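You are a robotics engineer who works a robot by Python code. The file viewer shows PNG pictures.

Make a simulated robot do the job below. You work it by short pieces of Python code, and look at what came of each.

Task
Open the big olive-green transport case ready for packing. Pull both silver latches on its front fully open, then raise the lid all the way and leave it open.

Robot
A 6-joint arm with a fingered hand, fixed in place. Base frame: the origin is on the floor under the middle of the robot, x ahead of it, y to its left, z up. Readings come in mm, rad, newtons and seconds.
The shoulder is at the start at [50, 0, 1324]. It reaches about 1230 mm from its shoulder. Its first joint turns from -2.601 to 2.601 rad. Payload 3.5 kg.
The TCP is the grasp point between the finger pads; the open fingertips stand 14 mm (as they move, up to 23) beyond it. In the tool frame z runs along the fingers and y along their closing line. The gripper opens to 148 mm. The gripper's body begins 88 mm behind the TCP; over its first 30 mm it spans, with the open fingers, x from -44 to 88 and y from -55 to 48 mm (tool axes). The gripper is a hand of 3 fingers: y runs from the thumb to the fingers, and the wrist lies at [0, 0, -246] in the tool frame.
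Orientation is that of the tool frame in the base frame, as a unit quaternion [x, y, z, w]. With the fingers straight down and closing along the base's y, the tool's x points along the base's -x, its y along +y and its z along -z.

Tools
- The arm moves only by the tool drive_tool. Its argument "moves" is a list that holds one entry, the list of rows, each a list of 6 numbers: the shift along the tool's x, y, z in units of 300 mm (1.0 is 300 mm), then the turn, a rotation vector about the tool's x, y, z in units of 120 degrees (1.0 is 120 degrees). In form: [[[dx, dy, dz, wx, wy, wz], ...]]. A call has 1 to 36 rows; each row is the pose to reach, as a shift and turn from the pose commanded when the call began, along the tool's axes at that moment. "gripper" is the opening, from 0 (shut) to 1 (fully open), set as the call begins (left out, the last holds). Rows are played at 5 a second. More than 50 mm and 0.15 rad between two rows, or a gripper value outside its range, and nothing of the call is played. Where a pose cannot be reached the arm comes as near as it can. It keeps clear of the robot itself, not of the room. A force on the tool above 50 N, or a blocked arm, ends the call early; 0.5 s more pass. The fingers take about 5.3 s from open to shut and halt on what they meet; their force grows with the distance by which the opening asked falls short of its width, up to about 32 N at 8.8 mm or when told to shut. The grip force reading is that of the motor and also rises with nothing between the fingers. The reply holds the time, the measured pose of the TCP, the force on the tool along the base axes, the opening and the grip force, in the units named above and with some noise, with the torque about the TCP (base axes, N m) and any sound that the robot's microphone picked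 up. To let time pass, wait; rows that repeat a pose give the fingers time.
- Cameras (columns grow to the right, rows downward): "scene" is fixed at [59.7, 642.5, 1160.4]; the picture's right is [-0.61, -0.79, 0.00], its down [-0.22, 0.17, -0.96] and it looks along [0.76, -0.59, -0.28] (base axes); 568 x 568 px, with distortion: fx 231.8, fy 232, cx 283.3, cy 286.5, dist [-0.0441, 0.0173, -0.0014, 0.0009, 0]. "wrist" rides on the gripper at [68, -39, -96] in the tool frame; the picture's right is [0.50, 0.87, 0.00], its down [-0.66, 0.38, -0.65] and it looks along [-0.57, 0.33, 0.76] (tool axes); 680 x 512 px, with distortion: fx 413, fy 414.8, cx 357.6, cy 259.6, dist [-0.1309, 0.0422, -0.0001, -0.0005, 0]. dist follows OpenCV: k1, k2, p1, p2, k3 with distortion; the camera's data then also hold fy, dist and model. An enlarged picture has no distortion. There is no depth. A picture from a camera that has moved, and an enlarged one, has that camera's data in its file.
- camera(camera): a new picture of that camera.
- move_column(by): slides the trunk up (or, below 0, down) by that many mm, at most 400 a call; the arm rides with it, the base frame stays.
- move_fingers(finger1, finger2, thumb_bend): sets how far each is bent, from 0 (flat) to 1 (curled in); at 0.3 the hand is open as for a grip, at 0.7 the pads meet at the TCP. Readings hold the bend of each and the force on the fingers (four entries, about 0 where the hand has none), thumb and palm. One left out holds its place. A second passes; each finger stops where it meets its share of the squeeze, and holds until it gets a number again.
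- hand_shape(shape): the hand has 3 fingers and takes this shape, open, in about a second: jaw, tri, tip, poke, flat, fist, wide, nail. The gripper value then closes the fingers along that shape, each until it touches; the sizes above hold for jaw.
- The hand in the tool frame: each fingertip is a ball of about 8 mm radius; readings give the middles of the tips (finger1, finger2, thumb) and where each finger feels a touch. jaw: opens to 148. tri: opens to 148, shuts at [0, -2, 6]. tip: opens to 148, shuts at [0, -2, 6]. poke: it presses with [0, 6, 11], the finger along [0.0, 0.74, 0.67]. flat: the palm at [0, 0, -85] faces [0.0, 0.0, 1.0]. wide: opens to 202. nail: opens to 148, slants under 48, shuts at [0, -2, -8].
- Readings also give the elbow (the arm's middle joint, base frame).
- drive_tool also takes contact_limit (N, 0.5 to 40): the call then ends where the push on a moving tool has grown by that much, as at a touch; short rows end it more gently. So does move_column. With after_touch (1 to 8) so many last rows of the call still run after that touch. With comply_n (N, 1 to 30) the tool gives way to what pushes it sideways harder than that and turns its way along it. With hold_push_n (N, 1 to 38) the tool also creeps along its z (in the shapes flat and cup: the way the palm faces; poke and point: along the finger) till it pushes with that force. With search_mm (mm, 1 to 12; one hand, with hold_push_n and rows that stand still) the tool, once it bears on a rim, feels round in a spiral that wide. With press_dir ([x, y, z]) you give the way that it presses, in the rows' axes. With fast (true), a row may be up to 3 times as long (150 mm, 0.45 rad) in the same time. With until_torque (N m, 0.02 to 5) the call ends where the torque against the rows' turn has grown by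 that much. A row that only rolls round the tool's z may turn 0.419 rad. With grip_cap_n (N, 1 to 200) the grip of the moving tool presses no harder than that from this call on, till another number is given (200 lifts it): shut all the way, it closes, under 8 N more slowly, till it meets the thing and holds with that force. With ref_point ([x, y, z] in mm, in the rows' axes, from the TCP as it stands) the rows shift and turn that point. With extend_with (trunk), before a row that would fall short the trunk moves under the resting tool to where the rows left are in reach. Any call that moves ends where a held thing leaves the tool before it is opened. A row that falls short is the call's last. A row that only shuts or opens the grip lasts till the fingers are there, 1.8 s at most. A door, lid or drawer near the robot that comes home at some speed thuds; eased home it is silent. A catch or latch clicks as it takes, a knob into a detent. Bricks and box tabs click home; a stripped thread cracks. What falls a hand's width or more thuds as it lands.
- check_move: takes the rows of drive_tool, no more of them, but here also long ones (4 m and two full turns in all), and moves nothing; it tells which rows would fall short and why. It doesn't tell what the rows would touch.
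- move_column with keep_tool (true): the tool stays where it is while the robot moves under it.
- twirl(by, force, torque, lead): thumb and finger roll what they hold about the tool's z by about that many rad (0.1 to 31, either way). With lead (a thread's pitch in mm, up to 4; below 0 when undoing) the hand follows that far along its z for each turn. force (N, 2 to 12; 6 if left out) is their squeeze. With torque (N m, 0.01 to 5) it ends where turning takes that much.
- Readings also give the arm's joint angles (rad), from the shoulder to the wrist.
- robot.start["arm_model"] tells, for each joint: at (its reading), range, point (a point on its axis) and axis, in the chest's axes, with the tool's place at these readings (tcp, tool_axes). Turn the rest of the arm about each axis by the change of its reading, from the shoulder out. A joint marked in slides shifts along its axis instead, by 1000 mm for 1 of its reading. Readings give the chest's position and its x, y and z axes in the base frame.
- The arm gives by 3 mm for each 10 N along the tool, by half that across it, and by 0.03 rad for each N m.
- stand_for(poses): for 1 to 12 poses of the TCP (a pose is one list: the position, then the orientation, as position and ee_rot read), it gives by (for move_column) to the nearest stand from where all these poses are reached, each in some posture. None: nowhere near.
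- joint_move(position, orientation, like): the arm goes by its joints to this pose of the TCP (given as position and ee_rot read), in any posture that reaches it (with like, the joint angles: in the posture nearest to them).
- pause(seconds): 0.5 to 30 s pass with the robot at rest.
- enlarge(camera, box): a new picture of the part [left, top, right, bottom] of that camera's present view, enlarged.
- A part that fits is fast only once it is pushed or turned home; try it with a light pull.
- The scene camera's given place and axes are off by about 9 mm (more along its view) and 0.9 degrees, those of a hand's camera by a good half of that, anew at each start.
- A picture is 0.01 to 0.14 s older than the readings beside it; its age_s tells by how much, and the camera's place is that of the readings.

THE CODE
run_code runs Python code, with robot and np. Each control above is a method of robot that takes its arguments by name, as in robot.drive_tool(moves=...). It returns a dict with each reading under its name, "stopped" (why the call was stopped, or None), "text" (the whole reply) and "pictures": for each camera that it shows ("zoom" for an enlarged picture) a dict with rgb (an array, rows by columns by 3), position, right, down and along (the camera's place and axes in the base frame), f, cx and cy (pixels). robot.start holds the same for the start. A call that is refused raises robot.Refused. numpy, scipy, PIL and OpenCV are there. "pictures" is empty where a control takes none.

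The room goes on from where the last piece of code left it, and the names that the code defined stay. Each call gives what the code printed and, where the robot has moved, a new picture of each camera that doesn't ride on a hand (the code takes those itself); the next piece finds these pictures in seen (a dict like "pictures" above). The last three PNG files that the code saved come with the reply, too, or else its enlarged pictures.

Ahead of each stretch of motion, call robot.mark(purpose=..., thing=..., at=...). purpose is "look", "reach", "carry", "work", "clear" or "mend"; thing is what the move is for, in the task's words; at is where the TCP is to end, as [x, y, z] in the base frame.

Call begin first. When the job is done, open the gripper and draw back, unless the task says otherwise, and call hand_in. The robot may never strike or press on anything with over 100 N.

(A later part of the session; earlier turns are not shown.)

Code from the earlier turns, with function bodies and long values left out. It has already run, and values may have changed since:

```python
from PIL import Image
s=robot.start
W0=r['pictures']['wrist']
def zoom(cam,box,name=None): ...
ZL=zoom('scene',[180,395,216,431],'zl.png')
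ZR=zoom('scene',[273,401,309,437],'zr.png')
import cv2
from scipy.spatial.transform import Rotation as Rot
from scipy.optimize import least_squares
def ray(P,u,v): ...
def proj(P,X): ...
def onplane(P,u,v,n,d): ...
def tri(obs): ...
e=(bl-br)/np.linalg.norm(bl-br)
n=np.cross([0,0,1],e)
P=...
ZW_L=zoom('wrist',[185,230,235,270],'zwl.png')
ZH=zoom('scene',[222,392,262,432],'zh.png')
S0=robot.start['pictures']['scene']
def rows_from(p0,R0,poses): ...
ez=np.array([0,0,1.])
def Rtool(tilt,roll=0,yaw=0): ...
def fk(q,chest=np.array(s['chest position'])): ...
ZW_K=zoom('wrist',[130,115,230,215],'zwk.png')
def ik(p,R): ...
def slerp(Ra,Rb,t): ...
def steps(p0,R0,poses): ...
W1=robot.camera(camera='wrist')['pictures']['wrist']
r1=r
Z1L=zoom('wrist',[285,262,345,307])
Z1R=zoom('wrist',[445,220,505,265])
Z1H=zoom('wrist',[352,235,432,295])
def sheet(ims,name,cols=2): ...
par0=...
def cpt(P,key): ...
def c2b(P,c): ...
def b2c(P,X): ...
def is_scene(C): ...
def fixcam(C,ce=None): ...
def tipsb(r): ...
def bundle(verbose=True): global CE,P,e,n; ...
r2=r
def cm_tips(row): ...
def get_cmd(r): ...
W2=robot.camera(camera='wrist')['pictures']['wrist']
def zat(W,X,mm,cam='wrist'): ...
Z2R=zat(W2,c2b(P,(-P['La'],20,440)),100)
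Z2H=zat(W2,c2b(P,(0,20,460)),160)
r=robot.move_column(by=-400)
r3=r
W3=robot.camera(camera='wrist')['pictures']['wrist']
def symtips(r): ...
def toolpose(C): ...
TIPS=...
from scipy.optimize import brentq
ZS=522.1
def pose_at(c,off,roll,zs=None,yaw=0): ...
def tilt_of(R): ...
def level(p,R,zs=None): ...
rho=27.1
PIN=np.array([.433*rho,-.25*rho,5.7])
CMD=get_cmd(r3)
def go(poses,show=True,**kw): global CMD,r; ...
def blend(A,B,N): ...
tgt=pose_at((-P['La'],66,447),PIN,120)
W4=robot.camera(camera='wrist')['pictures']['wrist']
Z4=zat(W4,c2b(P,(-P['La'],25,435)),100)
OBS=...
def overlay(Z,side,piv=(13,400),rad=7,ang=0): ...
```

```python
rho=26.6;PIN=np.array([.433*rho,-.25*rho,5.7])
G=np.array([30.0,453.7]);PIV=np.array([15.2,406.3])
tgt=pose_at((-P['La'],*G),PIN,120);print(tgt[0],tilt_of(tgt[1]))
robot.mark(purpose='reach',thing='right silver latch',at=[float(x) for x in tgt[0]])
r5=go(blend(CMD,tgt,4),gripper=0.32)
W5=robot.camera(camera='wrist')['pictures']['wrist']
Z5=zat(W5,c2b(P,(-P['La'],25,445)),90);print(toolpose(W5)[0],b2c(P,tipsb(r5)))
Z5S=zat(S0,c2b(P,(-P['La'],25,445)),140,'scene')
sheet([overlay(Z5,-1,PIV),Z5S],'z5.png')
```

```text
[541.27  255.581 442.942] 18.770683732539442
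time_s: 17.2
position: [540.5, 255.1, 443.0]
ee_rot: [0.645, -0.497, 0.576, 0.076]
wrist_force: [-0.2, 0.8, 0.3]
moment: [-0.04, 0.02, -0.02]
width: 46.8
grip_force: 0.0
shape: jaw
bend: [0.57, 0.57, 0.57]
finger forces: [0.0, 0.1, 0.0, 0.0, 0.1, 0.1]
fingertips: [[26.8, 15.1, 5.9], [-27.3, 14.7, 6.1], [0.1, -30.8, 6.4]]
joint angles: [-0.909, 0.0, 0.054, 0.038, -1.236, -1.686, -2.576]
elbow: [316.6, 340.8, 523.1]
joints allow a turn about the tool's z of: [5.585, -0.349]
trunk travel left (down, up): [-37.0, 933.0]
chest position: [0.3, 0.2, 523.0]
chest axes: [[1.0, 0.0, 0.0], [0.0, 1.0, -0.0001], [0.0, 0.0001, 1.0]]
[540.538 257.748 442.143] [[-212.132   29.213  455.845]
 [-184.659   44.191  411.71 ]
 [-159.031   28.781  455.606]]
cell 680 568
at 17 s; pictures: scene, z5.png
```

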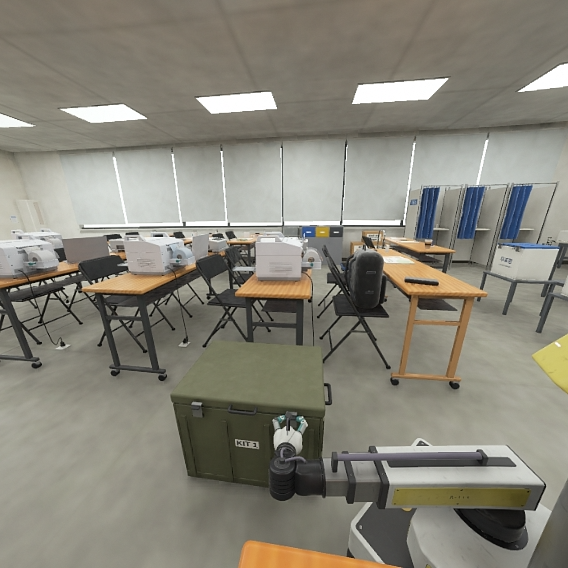

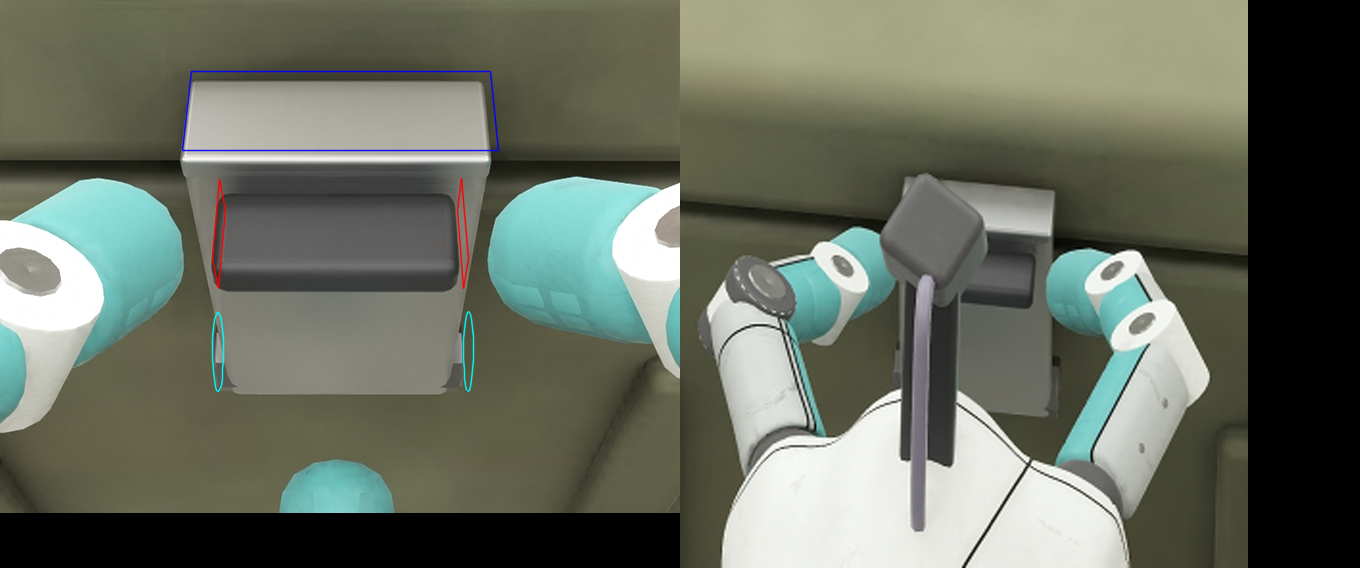

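```python
robot.mark(purpose='reach',thing='right silver latch',at=[float(x) for x in CMD[0]])
r6=go([CMD],gripper=0.19)
W6=robot.camera(camera='wrist')['pictures']['wrist']
Z6=zat(W6,c2b(P,(-P['La'],25,445)),90);print(toolpose(W6)[0],b2c(P,tipsb(r6)))
Z6S=zat(S0,c2b(P,(-P['La'],25,445)),140,'scene')
sheet([Z6,Z6S],'z6.png');print(r6.keys())
```

```text
STOPPED stopped in row 1: the held thing left the tool; the commanded pose is now the measured one
time_s: 19.3
position: [538.5, 261.3, 441.8]
ee_rot: [0.648, -0.493, 0.576, 0.072]
wrist_force: [-1.6, 4.7, -1.5]
mean force: [-0.38, 2.26, 0.33]
moment: [0.0, -0.03, -0.06]
width: 25.2
grip_force: 0.1
shape: jaw
bend: [0.65, 0.62, 0.63]
finger forces: [5.8, 0.0, 0.0, 0.0, 0.1, 0.1]
fingertips: [[14.8, 10.6, 3.9], [-18.5, 12.0, 6.6], [1.0, -26.3, 8.1]]
touch: [[15.7, 5.8, 12.7], -, -]
joint angles: [-0.92, 0.0, 0.054, 0.038, -1.234, -1.691, -2.574]
elbow: [313.9, 343.7, 524.8]
joints allow a turn about the tool's z of: [5.585, -0.349]
trunk travel left (down, up): [-37.0, 933.0]
chest position: [0.3, 0.3, 522.9]
chest axes: [[1.0, -0.0001, 0.0], [0.0001, 1.0, -0.0003], [0.0, 0.0003, 1.0]]
stopped in row 1: the held thing left the tool; the commanded pose is now the measured one
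[536.999 262.738 442.001] [[-199.192   39.34   447.597]
 [-183.778   46.611  418.827]
 [-160.274   33.736  452.46 ]]
cell 680 568
dict_keys(['stopped', 'text', 'time_s', 'position', 'ee_rot', 'wrist_force', 'mean force', 'moment', 'width', 'grip_force', 'shape', 'bend', 'finger forces', 'fingertips', 'touch', 'joint angles', 'elbow', "joints allow a turn about the tool's z of", 'trunk travel left (down, up)', 'chest position', 'chest axes', 'stopped in row 1', 'pictures'])
at 19 s; pictures: scene, z6.png
```

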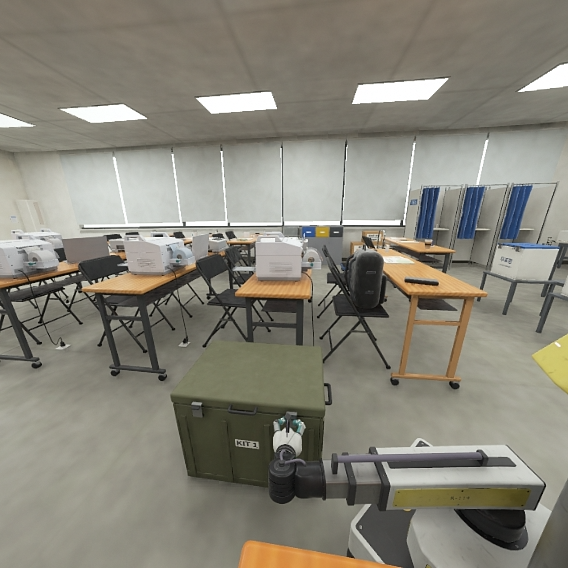

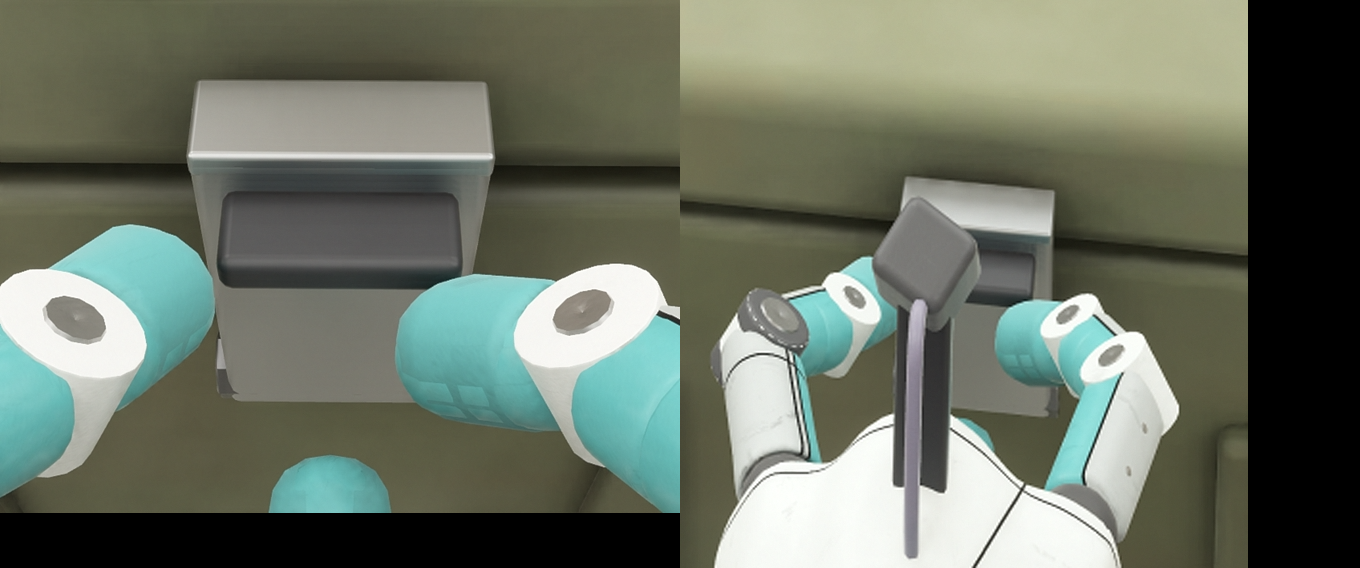

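```python
rho=11.7;HK=np.array([.433*rho,-.25*rho,5.7])
def cur(off): return b2c(P,CMD[0]+CMD[1]@off)
print(cur(HK),ik(*CMD)[2])
aR=-P['La']
robot.mark(purpose='mend',thing='right silver latch',at=[float(x) for x in pose_at((aR,12,476),HK,120)[0]])
go([pose_at((aR,b,z),HK,120) for b,z in [(48,446),(51,455),(49,466),(42,475)]],show=False)
r=robot.move_fingers(finger1=0.68,thumb_bend=0.68,finger2=0.3);print(r['text'])
W7=robot.camera(camera='wrist')['pictures']['wrist'];Image.fromarray(W7['rgb']).save('w7.png')
print(b2c(P,tipsb(r)))
```

```text
[-183.118   36.061  445.992] 522.5782261167645
time_s: 21.8
position: [533.9, 260.8, 470.2]
ee_rot: [0.617, -0.474, 0.622, 0.084]
wrist_force: [0.7, -0.9, -0.8]
mean force: [-0.14, -0.03, -0.09]
moment: [0.03, 0.0, 0.0]
width: 5.7
grip_force: 0.0
shape: fingers
bend: [0.68, 0.33, 0.68]
finger forces: [0.0, 0.0, 0.0, 0.0, 0.0, 0.0]
fingertips: [[9.8, 5.7, 6.0], [-66.9, 38.4, 6.6], [0.2, -12.1, 6.1]]
joint angles: [-0.941, 0.0, 0.056, 0.04, -1.356, -1.726, -2.587]
elbow: [305.8, 352.7, 523.6]
trunk travel left (down, up): [-37.0, 933.0]
chest position: [0.3, 0.2, 523.0]
chest axes: [[1.0, 0.0, 0.0], [0.0, 1.0, -0.0001], [0.0, 0.0001, 1.0]]
[[-196.12    41.524  474.467]
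 [-186.296   58.444  393.412]
 [-175.904   41.288  474.964]]
at 22 s; pictures: scene, w7.png
```

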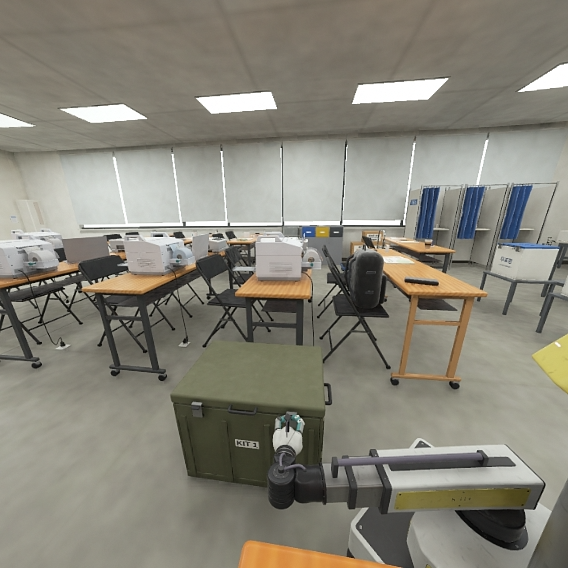

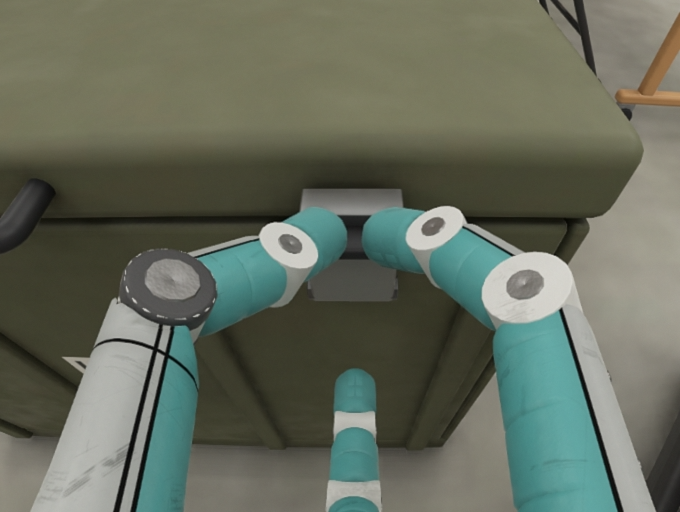

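```python
Z7H=zoom('wrist',[0,165,120,255]);Z7C=zoom('wrist',[520,130,680,250]);Z7=zoom('wrist',[280,170,430,310])
Hh=dict(a=50,b0=3,b=38,z=460,r=6)
def ovh(Z,Hh,phi=0,hinge=(-430,445)):
    A=Z['rgb'].copy();D=fixcam(Z);t=np.radians(phi)
    def rot(x):
        b,z=x[1]-hinge[0],x[2]-hinge[1];return (x[0],hinge[0]+b*np.cos(t)-z*np.sin(t),hinge[1]+b*np.sin(t)+z*np.cos(t))
    def poly(pts,col,cl=True):
        cv2.polylines(A,[np.round(proj(D,c2b(P,[rot(x) for x in pts]))).astype(np.int32)],cl,col,1,cv2.LINE_AA)
    K=np.linspace(0,6.28,24)
    for sg in (1,-1):
        poly([(sg*Hh['a']+Hh['r']*np.cos(k),Hh['b0'],Hh['z']+Hh['r']*np.sin(k)) for k in K],(255,0,0))
    for a in (-30,0,30): poly([(a,Hh['b']+Hh['r']*np.cos(k),Hh['z']+Hh['r']*np.sin(k)) for k in K],(0,255,255))
    return {'rgb':A}
sheet([ovh(Z,Hh) for Z in (Z7H,Z2H,ZH,ZW_K)]+[overlay(Z7,-1,PIV),Z7C],'ov.png')
```

```text
cell 680 568
at 22 s; pictures: ov.png
```

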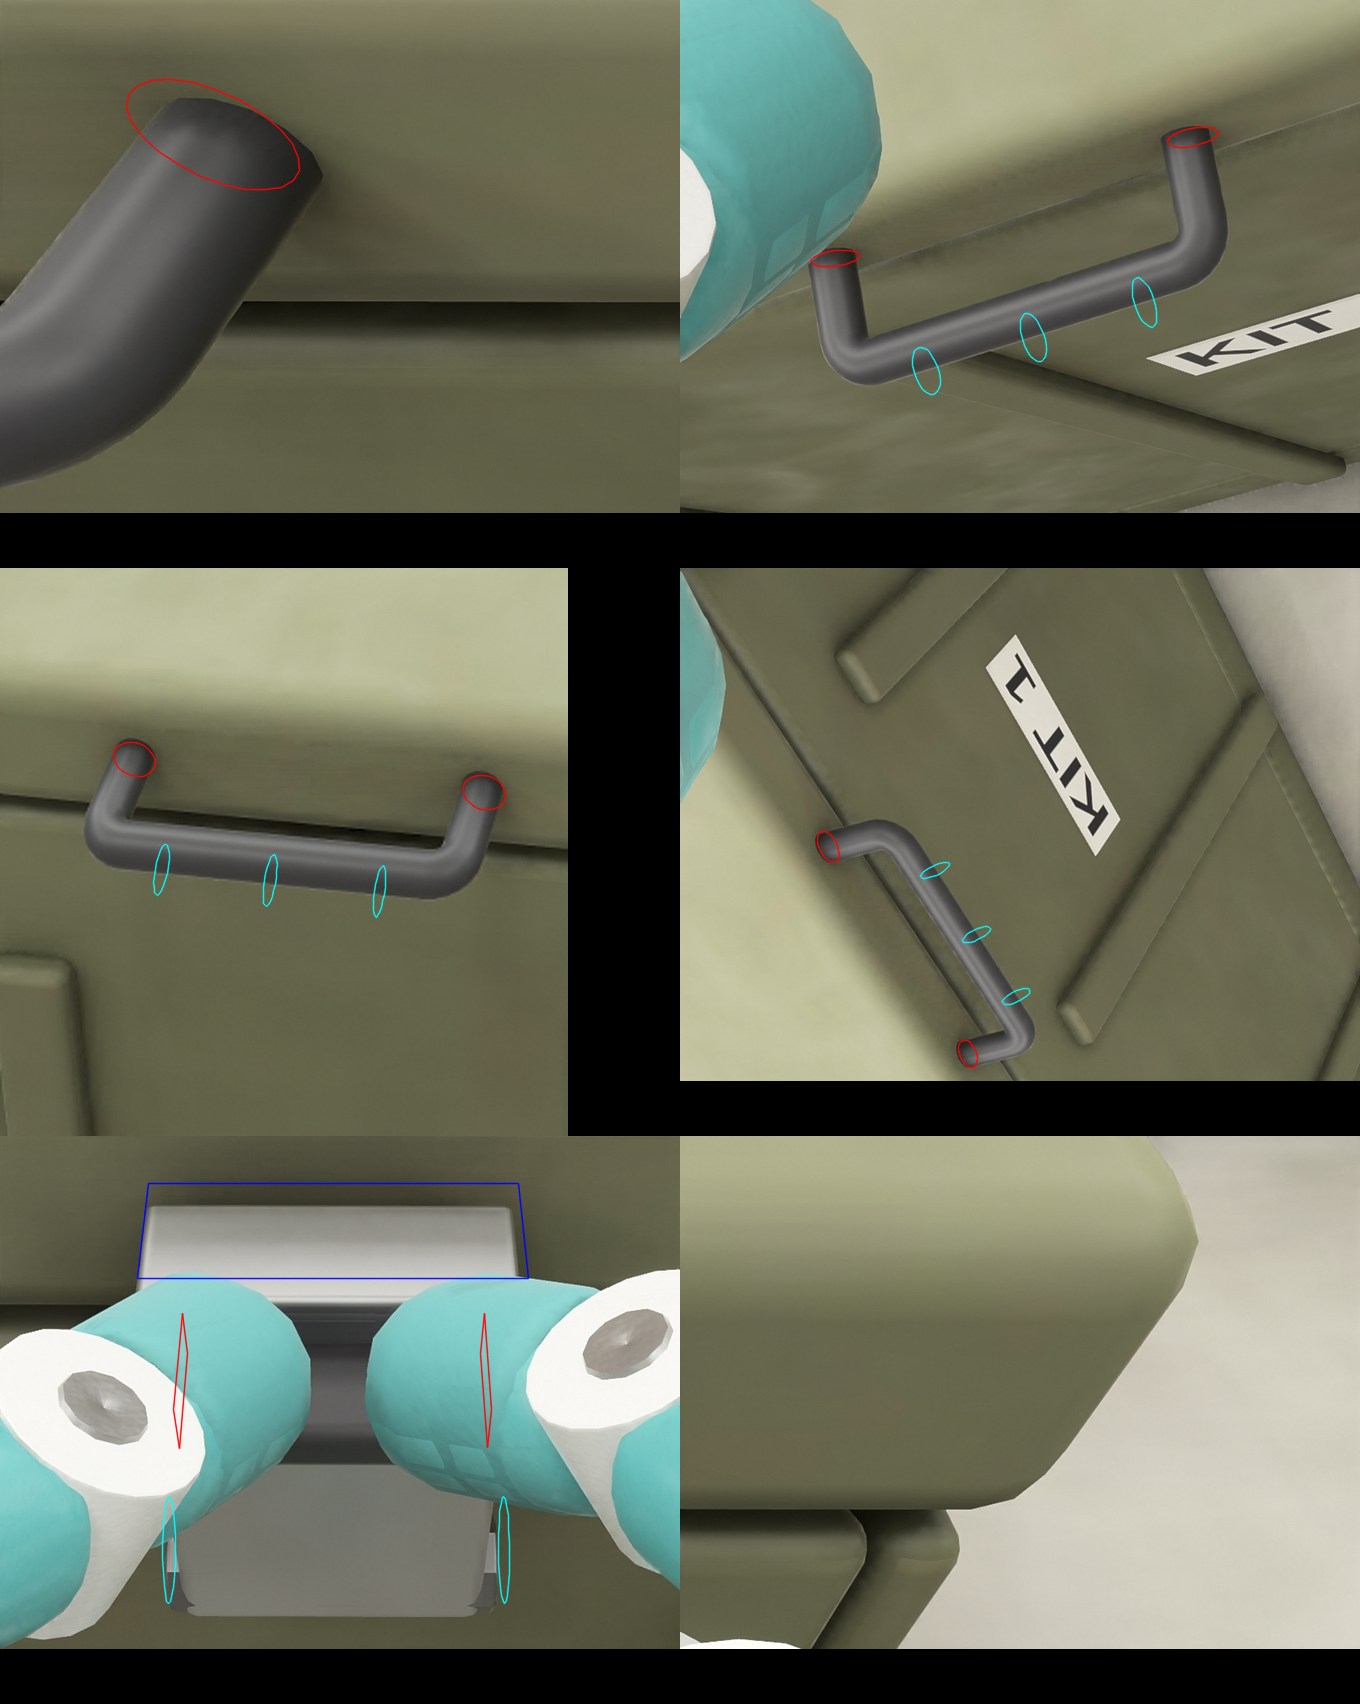

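```python
par0['lb']=3;names=list(par0)
_cpt=cpt
def cpt(P,key):
    if key[0]=='H': return ((1 if key[-1]=='l' else -1)*P['ha'],P['lb'],P['hz'])
    return _cpt(P,key)
OBS+=[(Z5,'R tfl',181,156),(Z5,'R tfr',491,157),(Z5,'R tbl',190,81),(Z5,'R tbr',484,82),(Z5,'R bl',231,394),(Z5,'R br',447,394),
(Z5,'R tabtl',212,260),(Z5,'R tabtr',460,260),(Z5,'R tabbl',215,293),(Z5,'R tabbr',457,293),
(Z6,'R tfl',187,155),(Z6,'R tfr',495,157),(Z6,'R tbl',196,80),(Z6,'R tbr',488,82),(Z6,'R bl',231,401),(Z6,'R tabtl',217,255),(Z6,'R tabtr',463,256),
(Z7,'R tbl',150,71),(Z7,'R tbr',512,71),(Z7,'R bl',186,480),(Z7,'R br',478,480),
(Z7H,'H r',238,151),(Z2H,'H l',151,257),(Z2H,'H r',505,137),(ZW_K,'H r',147,279),(ZW_K,'H l',287,486)]
BAR=[(Z2H,250,346),(Z2H,430,288),(ZH,180,280),(ZH,380,301),(ZW_K,250,320),(ZW_K,316,425),(Z1H,220,327),(Z1H,400,283)]
def bundle(verbose=True):
    global P,CE,e,n
    views=[]
    def vid(C):
        if is_scene(C): return -1
        for i,v in enumerate(views):
            if np.linalg.norm(v-C['position'])<1e-3: return i
        views.append(C['position']);return len(views)-1
    ids=[vid(o[0]) for o in OBS];idb=[vid(o[0]) for o in BAR];nv=len(views);k0=len(names)
    def res(v):
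        Pp=dict(zip(names,v));ce=v[k0:k0+12];pv=v[k0+12:].reshape(-1,6);o=[];cache={}
        def cam(C,i):
            if id(C) not in cache: cache[id(C)]=fixcam(C,ce if i<0 else ce+np.r_[np.zeros(6),pv[i]])
            return cache[id(C)]
        for (C,k,u,w),i in zip(OBS,ids):
            X=c2b(Pp,cpt(Pp,k));D=cam(C,i);dist=(X-D['position'])@D['along']
            sig=(0.15+dist*0.0003)*(8 if k[0]=='B' else 2 if k[0]=='H' or 'tab' in k else 1)
            o+=list((proj(D,X)[0]-[u,w])*dist/C['f']/sig)
        for C,X,u,w,sig in TIPS:
            D=fixcam(C,ce);dist=(X-D['position'])@D['along']
            o+=list((proj(D,X)[0]-[u,w])*dist/C['f']/sig)
        for (C,u,w),i in zip(BAR,idb):
            oo,d=ray(cam(C,i),u,w);X=c2b(Pp,(0,Pp['hb'],Pp['hz']));ee=c2b(Pp,(1,Pp['hb'],Pp['hz']))-X;m=np.cross(d,ee);o.append((X-oo)@m/np.linalg.norm(m)/.7)
        o+=list(ce/np.array([6,6,9,.7,.7,.7,3,3,5,.4,.4,.4]));o+=list((pv/[.7,.7,.7,.12,.12,.12]).ravel())
        o+=list((v[:k0]-list(par0.values()))/200)
        return np.array(o)
    so=least_squares(res,np.r_[[P.get(k,par0[k]) for k in names],CE,np.zeros(6*nv)])
    sd=np.sqrt(np.diag(np.linalg.inv(so.jac.T@so.jac)))
    P=dict(zip(names,so.x));CE=so.x[k0:k0+12]
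    t=np.radians(P['yaw']);e=np.array([np.cos(t),np.sin(t),0]);n=np.cross(ez,e)
    print(', '.join(f'{k}={P[k]:.1f}±{d:.1f}' for k,d in zip(names,sd)));print(CE);print(so.x[k0+12:].reshape(-1,6));print('rms',np.sqrt(np.mean(so.fun[:2*len(OBS)]**2)))
    print('tips',so.fun[2*len(OBS):2*len(OBS)+2*len(TIPS)+len(BAR)])
bundle()
for Z,u,v in [(ZL,371,322),(ZW_L,277,68),(Z1L,487,235)]:
    print(b2c(P,onplane(fixcam(Z),u,v,e,c2b(P,(P['La']-21.3,0,0))@e)))
print(cur(HK))
```

```text
x=703.3±0.8, y=357.7±0.7, yaw=45.0±0.1, La=185.7±0.2, wt=19.7±0.1, bt=21.0±0.5, bb=7.1±0.5, zt=458.9±0.9, wp=19.4±0.1, bp=21.7±0.5, zp=399.3±1.0, ka=0.5±0.3, kw=50.0±0.1, kz=256.0±1.4, kh=20.1±0.1, ha=50.1±0.3, hz=457.4±0.9, hb=32.5±0.5, W=302.3±2.4, b0=-0.6±2.3, wb=15.6±0.1, btab=33.6±0.6, ztab=450.4±1.0, ttab=6.5±0.3, lb=2.7±0.6
[ -8.626   7.12  -16.433  -1.085  -0.259   0.61    1.096  -2.56   -1.451   0.836  -0.026  -0.086]
[[ 0.019  0.078 -0.049 -0.005  0.042  0.056]
 [-0.161 -0.117  0.426  0.001 -0.103  0.034]
 [ 0.708 -0.401 -0.31   0.048 -0.005  0.025]
 [ 0.53  -0.231  0.237  0.023  0.109  0.037]
 [-0.413  1.117  0.242 -0.108 -0.058 -0.028]
 [-0.03  -0.057  0.005  0.035  0.011 -0.021]
 [-0.491  0.031  0.063  0.008  0.013 -0.057]
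 [-0.193 -0.902 -0.797  0.087 -0.021 -0.044]]
rms 0.45457145419508743
tips [ 0.029  0.189  0.163 -0.502 -0.066  0.806 -0.085 -0.69   0.34   0.666  0.112 -0.123 -1.218  0.932  0.247 -0.035 -0.827 -0.41  -0.055 -1.019  0.246
  1.378]
[164.436  14.373 401.222]
[164.436  13.639 401.003]
[164.436  14.06  396.939]
[-186.84    44.512  475.   ]
at 22 s; pictures: none, as the robot has not moved
```

```python
PIV=np.array([14.0,400.5]);aR=-P['La']
def look(side,name,c=(25,440),mm=120):
    W=robot.camera(camera='wrist')['pictures']['wrist']
    Zs=zat(S0,c2b(P,(side*P['La'],*c)),200,'scene')
    Zw=zoom('wrist',[215,110,495,320]);sheet([Zw,Zs],name);return W,Zw,Zs
def fcase(r):
    f=np.array(r.get('mean force',r['wrist_force']));return np.array([f@e,f@n,f[2]])
robot.mark(purpose='reach',thing='right silver latch',at=[float(x) for x in pose_at((aR,13.5,464.5),HK,120)[0]])
go([pose_at((aR,b,z),HK,120) for b,z in [(34,474),(22,472.5),(15,470.5),(13.5,468),(13.5,466),(13.5,464.5)]])
print(b2c(P,tipsb(r)),fcase(r))
_=look(-1,'l.png')
```

```text
time_s: 23.5
position: [555.9, 238.7, 463.0]
ee_rot: [0.625, -0.483, 0.608, 0.082]
wrist_force: [-0.6, 0.1, 4.3]
moment: [-0.01, -0.07, 0.0]
width: 5.8
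grip_force: 2.3
shape: fingers
bend: [0.68, 0.3, 0.68]
finger forces: [1.4, 0.1, 0.0, 0.0, 3.3, 0.0]
fingertips: [[10.9, 4.7, 5.8], [-71.2, 41.3, 6.0], [0.2, -12.1, 6.1]]
touch: [[6.4, 8.3, 10.3], -, [-4.5, -9.0, 7.6]]
joint angles: [-0.878, 0.0, 0.054, 0.038, -1.319, -1.663, -2.594]
elbow: [326.3, 334.3, 526.1]
joints allow a turn about the tool's z of: [5.585, -0.349]
trunk travel left (down, up): [-37.0, 933.0]
chest position: [0.2, 0.1, 523.0]
chest axes: [[1.0, 0.0, 0.0003], [0.0, 1.0, 0.0], [-0.0003, 0.0, 1.0]]
[[-197.984   12.588  468.431]
 [-188.479   34.461  381.764]
 [-178.086   12.394  467.523]] [-0.354  0.495  4.3  ]
cell 680 568
at 23 s; pictures: scene, l.png
```

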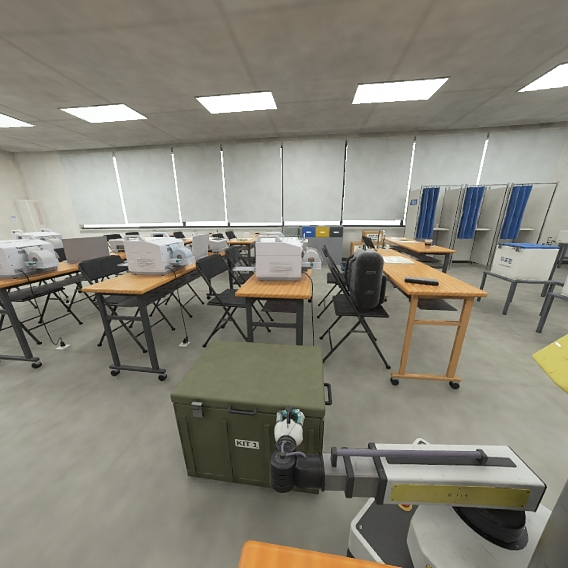

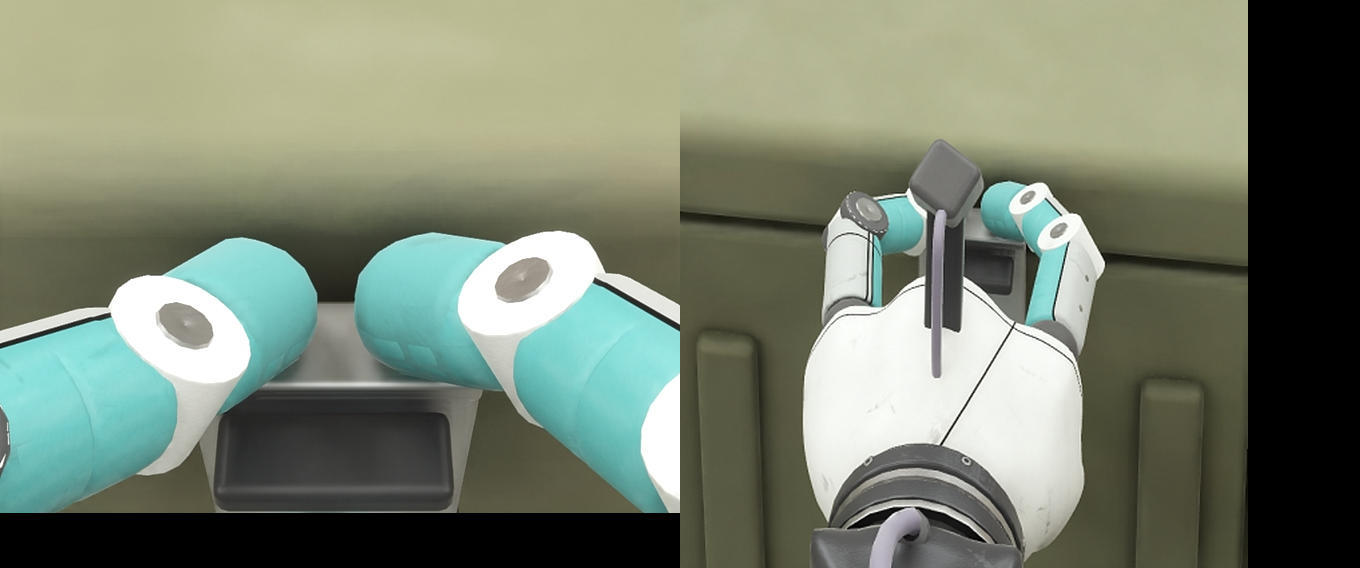

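```python
def arcpt(a,psi,rad):
    t=np.radians(psi);return pose_at((a,PIV[0]+rad*np.sin(t),PIV[1]+rad*np.cos(t)),HK,120)
aR=-P['La']+1
robot.mark(purpose='work',thing='right silver latch',at=[float(x) for x in arcpt(aR,80,60)[0]])
go([arcpt(aR,p,q) for p,q in [(0,61.5),(2,60),(6,60),(11,60),(17,60),(23,60.5),(29,61),(35,61.5)]])
print(b2c(P,tipsb(r)),fcase(r))
_=look(-1,'l.png')
```

```text
time_s: 25.6
position: [528.1, 268.4, 453.3]
ee_rot: [0.636, -0.488, 0.592, 0.078]
wrist_force: [-11.4, 7.7, 20.6]
moment: [-0.27, -0.14, -0.09]
width: 1.1
grip_force: 12.6
shape: fingers
bend: [0.67, 0.3, 0.7]
finger forces: [15.9, 0.1, 0.0, 0.0, 8.8, 0.0]
fingertips: [[12.9, 4.7, 6.2], [-71.2, 41.3, 6.0], [-0.2, -2.9, 2.2]]
touch: [[10.0, 8.3, 16.2], -, [-5.2, -4.0, 10.4]]
joint angles: [-0.948, 0.0, 0.056, 0.04, -1.276, -1.73, -2.571]
elbow: [305.6, 352.4, 524.7]
joints allow a turn about the tool's z of: [5.585, -0.349]
trunk travel left (down, up): [-37.0, 933.0]
chest position: [-0.7, 0.8, 522.5]
chest axes: [[1.0, 0.0012, 0.0014], [-0.0012, 1.0, 0.0001], [-0.0014, -0.0001, 1.0]]
[[-197.621   52.091  459.978]
 [-187.297   78.384  372.717]
 [-184.494   58.094  453.893]] [-2.627 13.504 20.6  ]
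cell 680 568
at 26 s; pictures: scene, l.png
```

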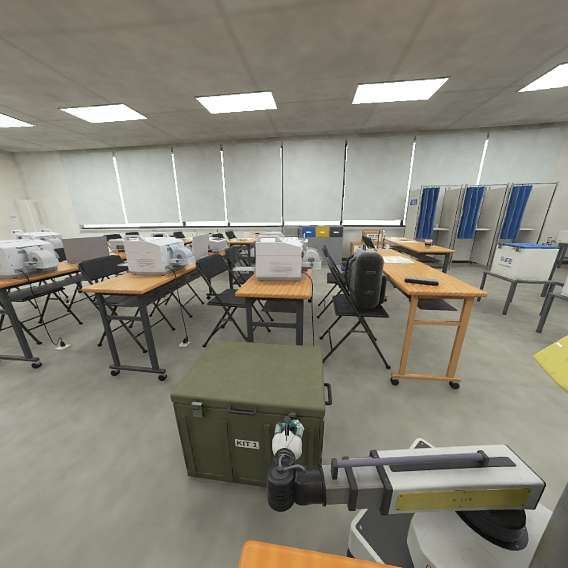

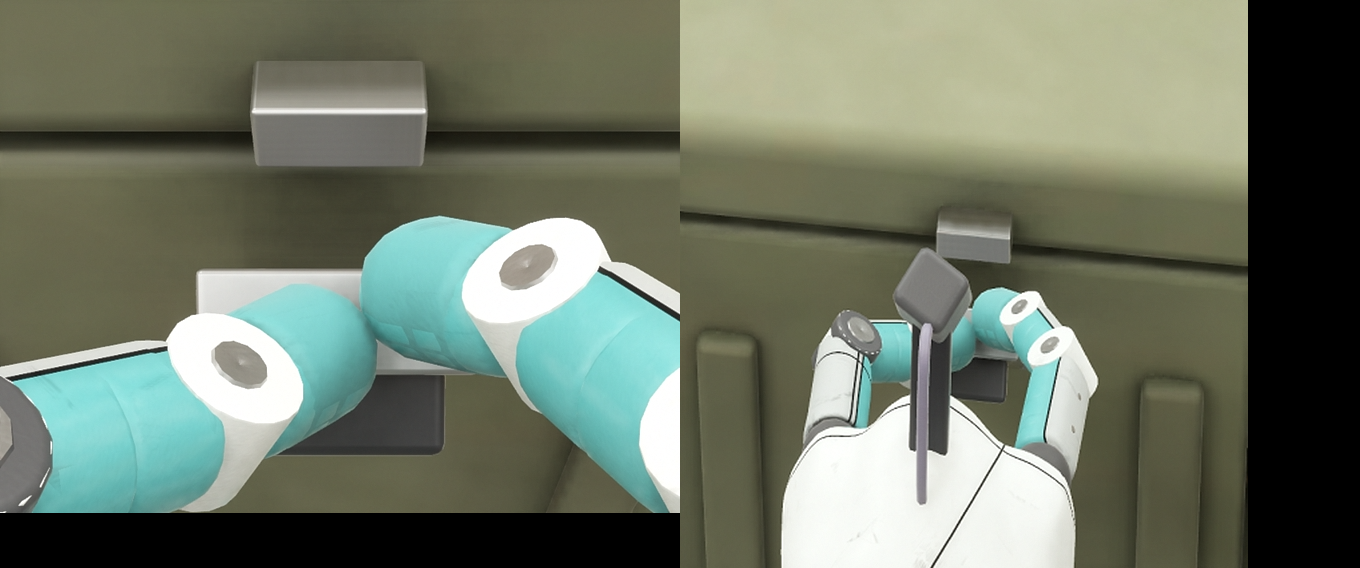

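```python
W,Zw,Zs=_
def edge(Z,u,v,a):
    c=b2c(P,onplane(fixcam(Z),u,v,e,c2b(P,(a,0,0))@e));d=c[1:]-PIV;return c,np.degrees(np.arctan2(d[0],d[1])),np.hypot(*d)
print(edge(Zw,197,268,-P['La']+P['wt']))
Rm=Rot.from_quat(r['ee_rot']).as_matrix()
for tch in r['touch']:
    if isinstance(tch,(list,tuple)):
        c=b2c(P,Rm@np.array(tch)+r['position']);d=c[1:]-PIV;print(c,np.degrees(np.arctan2(d[0],d[1])),np.hypot(*d))
print(r['touch'])
sheet([overlay(Zw,-1,PIV,ang=35),overlay(Zw,-1,PIV,ang=40)],'ov.png')
```

```text
(array([-166.077,   40.914,  448.024]), np.float64(29.52441549988385), np.float64(54.615766210000565))
[-199.283   43.743  452.984] 29.54038508605339 60.32630593918822
[-181.037   51.322  447.923] 38.20261295313162 60.34774661162908
[[10.0, 8.3, 16.2], None, [-5.2, -4.0, 10.4]]
cell 680 513
at 26 s; pictures: ov.png
```

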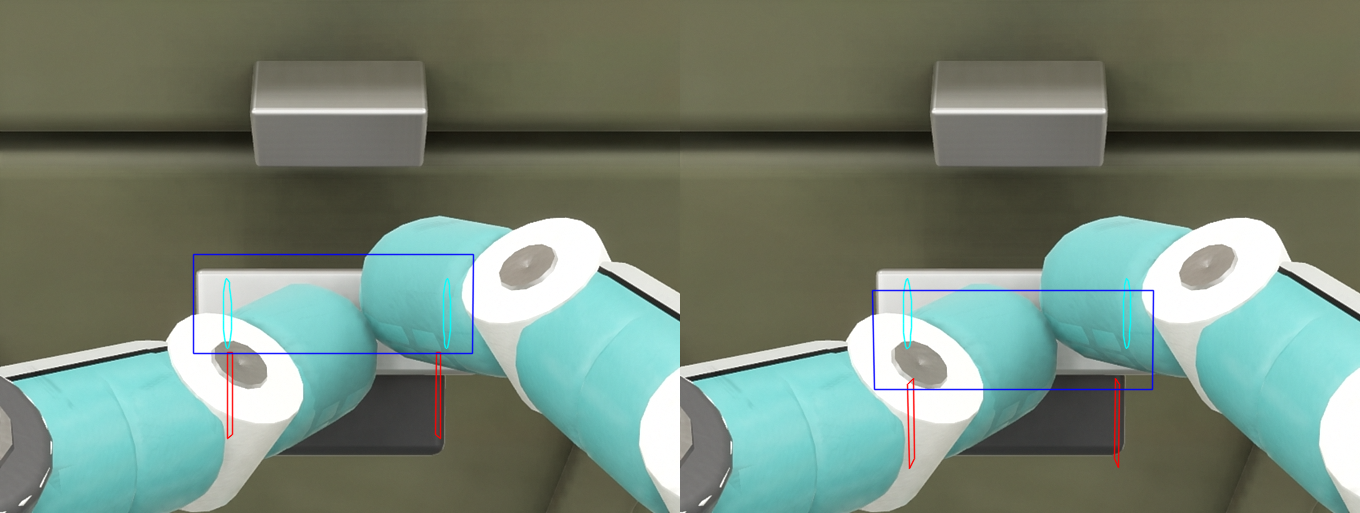

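```python
robot.mark(purpose='work',thing='right silver latch',at=[float(x) for x in arcpt(aR,92,61)[0]])
go([arcpt(aR,p,q) for p,q in [(38,64),(42,65),(46,65),(50,65),(54,65),(58,65),(62,64.8),(66,64.5),(70,64.2),(74,63.8),(78,63.3),(82,62.7),(86,62),(90,61.3),(94,60.6)]],contact_limit=10)
def polar(r):
    out=[]
    for c in b2c(P,tipsb(r))[[0,2]]:
        d=c[1:]-PIV;out.append((np.degrees(np.arctan2(d[0],d[1])),np.hypot(*d)))
    return np.array(out)
print(polar(r),fcase(r))
W,Zw,Zs=look(-1,'l.png',(45,410))
```

```text
STOPPED stopped in row 3: the held thing left the tool; the commanded pose is now the measured one
time_s: 27.0
position: [521.7, 274.6, 444.7]
ee_rot: [0.644, -0.495, 0.578, 0.077]
wrist_force: [-0.4, 0.5, 1.6]
moment: [-0.01, 0.03, 0.02]
width: 16.9
grip_force: 0.4
shape: fingers
bend: [0.59, 0.3, 0.68]
finger forces: [0.0, 0.0, 0.1, 0.0, 0.7, 0.1]
fingertips: [[28.7, 0.8, 9.8], [-71.2, 41.3, 6.0], [0.1, -11.9, 5.7]]
touch: [-, -, [-2.9, -10.0, 12.1]]
joint angles: [-0.962, 0.0, 0.056, 0.04, -1.243, -1.738, -2.562]
elbow: [298.3, 358.9, 520.7]
joints allow a turn about the tool's z of: [5.585, -0.349]
trunk travel left (down, up): [-37.0, 933.0]
chest position: [-0.3, -0.3, 521.9]
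chest axes: [[1.0, -0.0014, 0.0], [0.0014, 1.0, -0.0001], [0.0, 0.0001, 1.0]]
stopped in row 3: the held thing left the tool; the commanded pose is now the measured one
[[30.859 74.842]
 [45.024 68.037]] [0.07  0.636 1.6  ]
cell 680 568
at 27 s; pictures: scene, l.png
```

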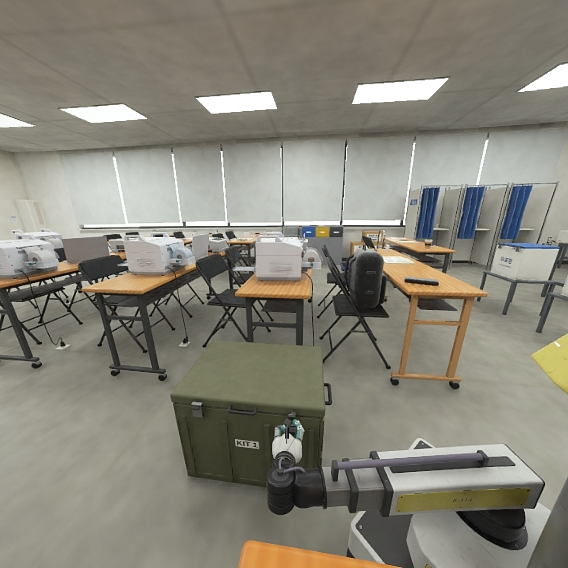

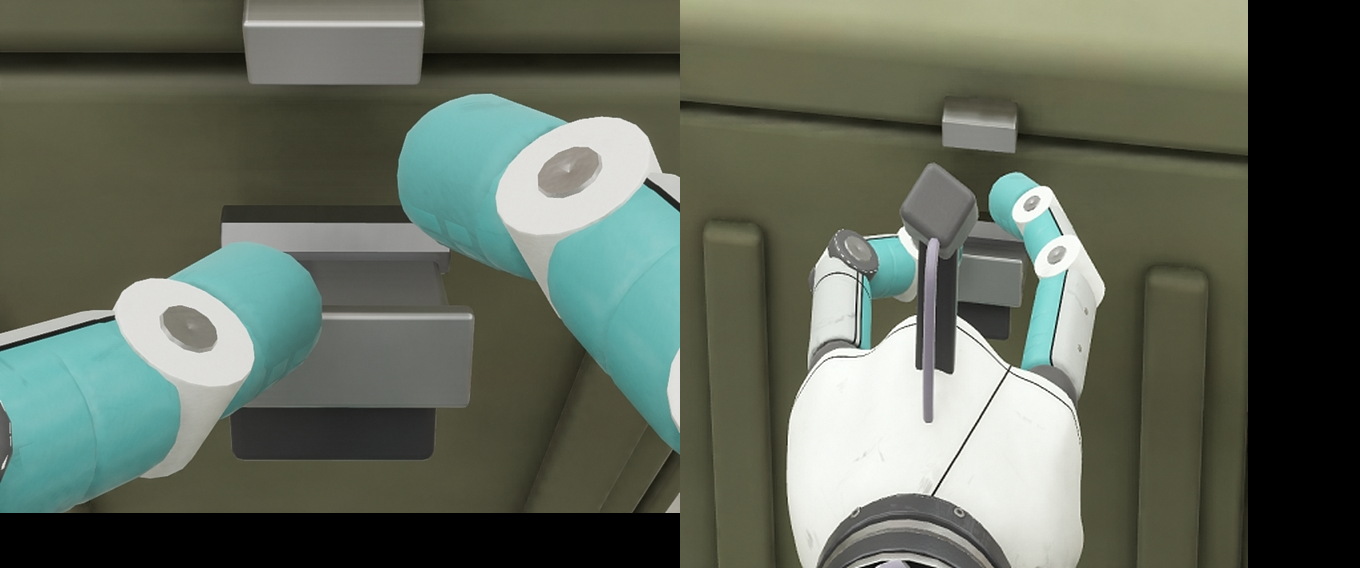

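```python
c=cur(HK);d=c[1:]-PIV;print(c,np.degrees(np.arctan2(*d)),np.hypot(*d),ik(*CMD)[2])
robot.mark(purpose='work',thing='right silver latch',at=[float(x) for x in arcpt(aR,85,57)[0]])
go([arcpt(aR-2,p,q) for p,q in [(41,66),(39,62),(41,58)]+[(p,56.5) for p in range(45,104,3)]],contact_limit=5)
print(polar(r),fcase(r))
W,Zw,Zs=look(-1,'l.png',(45,410))
```

```text
[-186.972   62.458  448.307] 45.3870298256776 68.07112418367022 522.3321023731473
STOPPED stopped in row 17: the force on the tool changed by as much as was asked; the commanded pose now lies on the row's line, as far along as the tool got
time_s: 30.9
position: [517.1, 280.6, 410.6]
ee_rot: [0.675, -0.519, 0.52, 0.067]
wrist_force: [2.5, -0.3, 5.9]
moment: [-0.02, -0.04, 0.02]
width: 4.3
grip_force: 3.5
shape: fingers
bend: [0.68, 0.3, 0.68]
finger forces: [3.1, 0.1, 0.1, 0.0, 3.3, 0.0]
fingertips: [[9.7, 5.8, 6.0], [-71.2, 41.3, 6.0], [-0.3, -10.3, 5.3]]
touch: [[5.2, 9.1, 9.1], -, [-4.6, -6.5, 8.1]]
joint angles: [-0.949, 0.0, 0.056, 0.04, -1.1, -1.714, -2.541]
elbow: [301.9, 352.8, 521.8]
joints allow a turn about the tool's z of: [5.411, -0.349]
trunk travel left (down, up): [-36.0, 934.0]
chest position: [-0.2, -0.9, 521.2]
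chest axes: [[1.0, -0.0001, 0.0003], [0.0001, 1.0, 0.0001], [-0.0003, -0.0001, 1.0]]
stopped in row 17: the force on the tool changed by as much as was asked; the commanded pose now lies on the row's line, as far along as the tool got
[[77.444 56.479]
 [77.806 57.338]] [ 1.557 -1.979  5.9  ]
cell 680 568
at 31 s; pictures: scene, l.png
```

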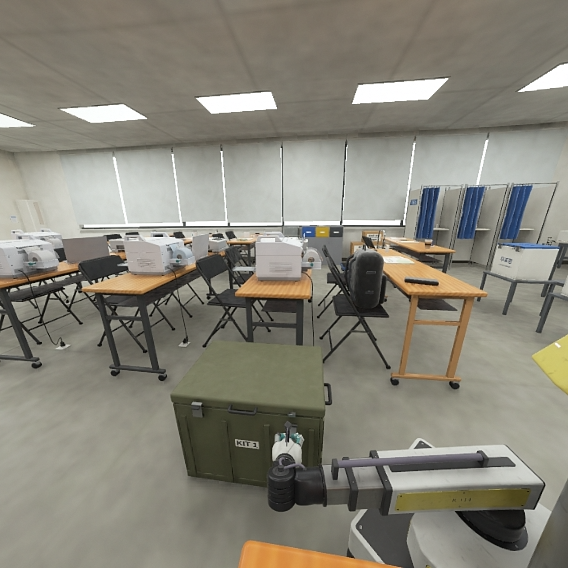

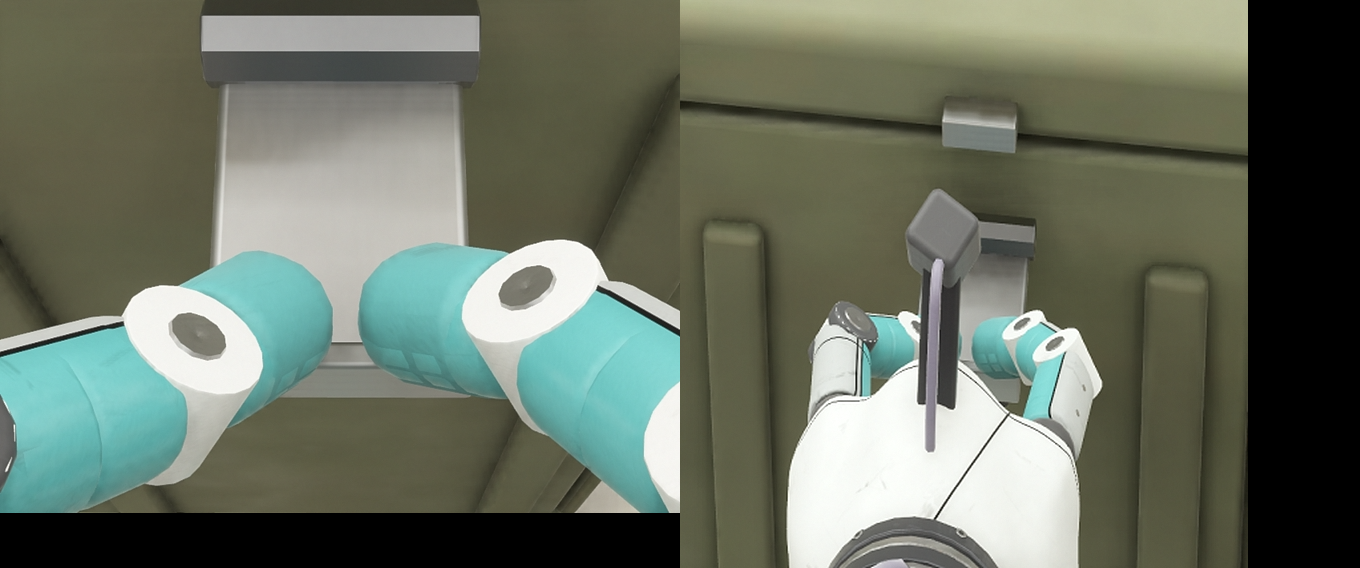

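```python
c=cur(HK);d=c[1:]-PIV;print(c,np.degrees(np.arctan2(*d)),np.hypot(*d),ik(*CMD)[2])
def zband():
    out=[]
    for sg in (-1,1):
        lo,hi=0,6
        for _ in range(5):
            m=(lo+hi)/2
            ok=robot.check_move(moves=[rows_from(*CMD,[(CMD[0]+[0,0,sg*m],CMD[1])])])['text'].startswith('every')
            lo,hi=(m,hi) if ok else (lo,m)
        out.append(ik(*CMD)[2]+sg*lo)
    return out
print(zband())
sheet([overlay(Zw,-1,PIV,ang=92),overlay(Zs,-1,PIV,ang=92)],'ov.png')
```

```text
[-186.746   69.046  413.345] 76.86509617948428 56.52435614884249 521.8469470223965
[np.float64(517.9094470223965), np.float64(525.4094470223965)]
cell 680 568
at 31 s; pictures: scene, ov.png
```

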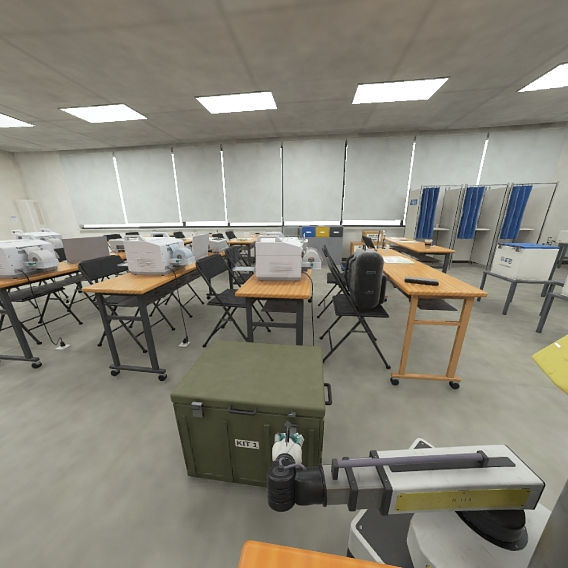

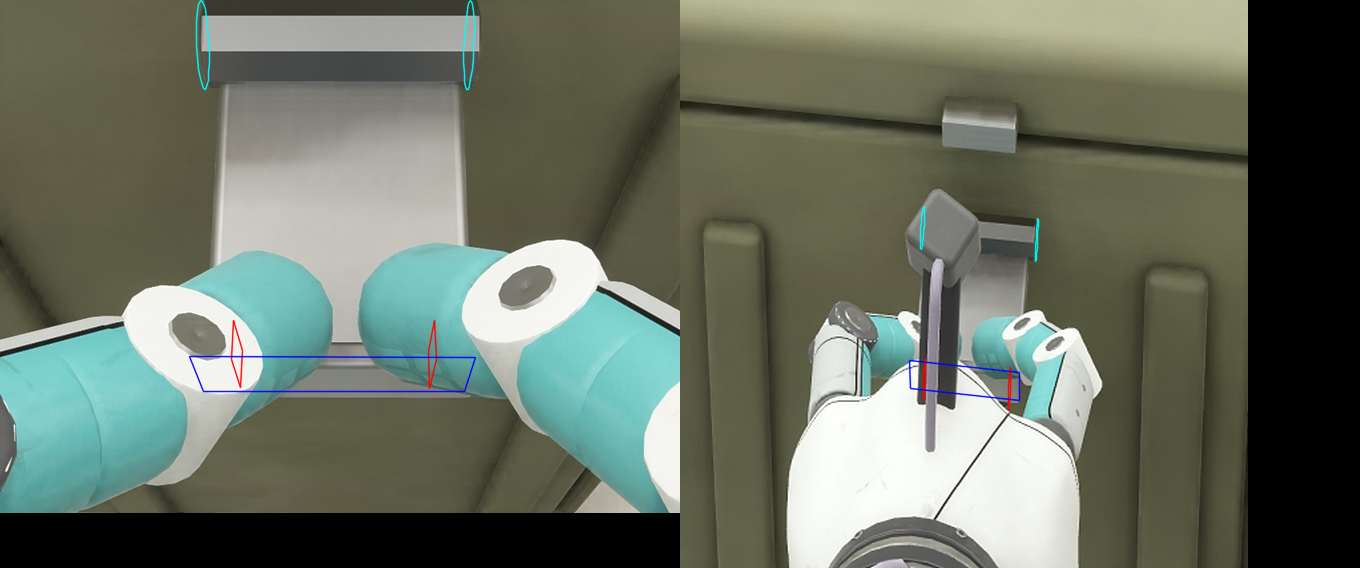

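```python
ZS=521.7;aL=P['La']+0.8
path=[(-185,68,423),(-170,68,436),(-135,69,448),(-92,69,458),(-46,69,465),(0,68,470),(46,66,473),(90,62,475),(130,53,476),(160,40,476),(177,28,475),(184,19,473),(aL,14.5,470.5),(aL,13.5,468),(aL,13.5,466),(aL,13.5,464.5)]
robot.mark(purpose='reach',thing='left silver latch',at=[float(x) for x in pose_at(path[-1],HK,120)[0]])
go([pose_at(c,HK,120) for c in path])
print(b2c(P,tipsb(r)),fcase(r))
W,Zw,Zs=look(1,'l.png')
Zc=zoom('scene',[160,330,350,520],'zc.png')
```

```text
STOPPED stopped in row 3: the held thing left the tool; the commanded pose is now the measured one
time_s: 31.8
position: [542.1, 304.5, 439.2]
ee_rot: [0.648, -0.498, 0.571, 0.075]
wrist_force: [-0.2, -0.1, 0.8]
moment: [-0.01, 0.01, -0.02]
width: 4.9
grip_force: 0.1
shape: fingers
bend: [0.68, 0.3, 0.68]
finger forces: [0.0, 0.1, 0.0, 0.0, 0.0, 0.0]
fingertips: [[10.0, 5.1, 5.8], [-71.2, 41.3, 6.0], [-0.1, -12.4, 5.9]]
joint angles: [-0.958, 0.0, 0.073, 0.058, -1.222, -1.733, -2.559]
elbow: [320.2, 382.8, 518.5]
joints allow a turn about the tool's z of: [5.411, -0.349]
trunk travel left (down, up): [-36.0, 934.0]
chest position: [-0.1, -0.8, 521.2]
chest axes: [[1.0, 0.0001, 0.0], [-0.0001, 1.0, -0.0001], [0.0, 0.0001, 1.0]]
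stopped in row 3: the held thing left the tool; the commanded pose is now the measured one
[[-161.114   68.703  442.994]
 [-151.781   98.258  359.667]
 [-140.909   68.607  442.983]] [-0.212  0.071  0.8  ]
cell 680 568
at 32 s; pictures: scene, l.png, zc.png
```

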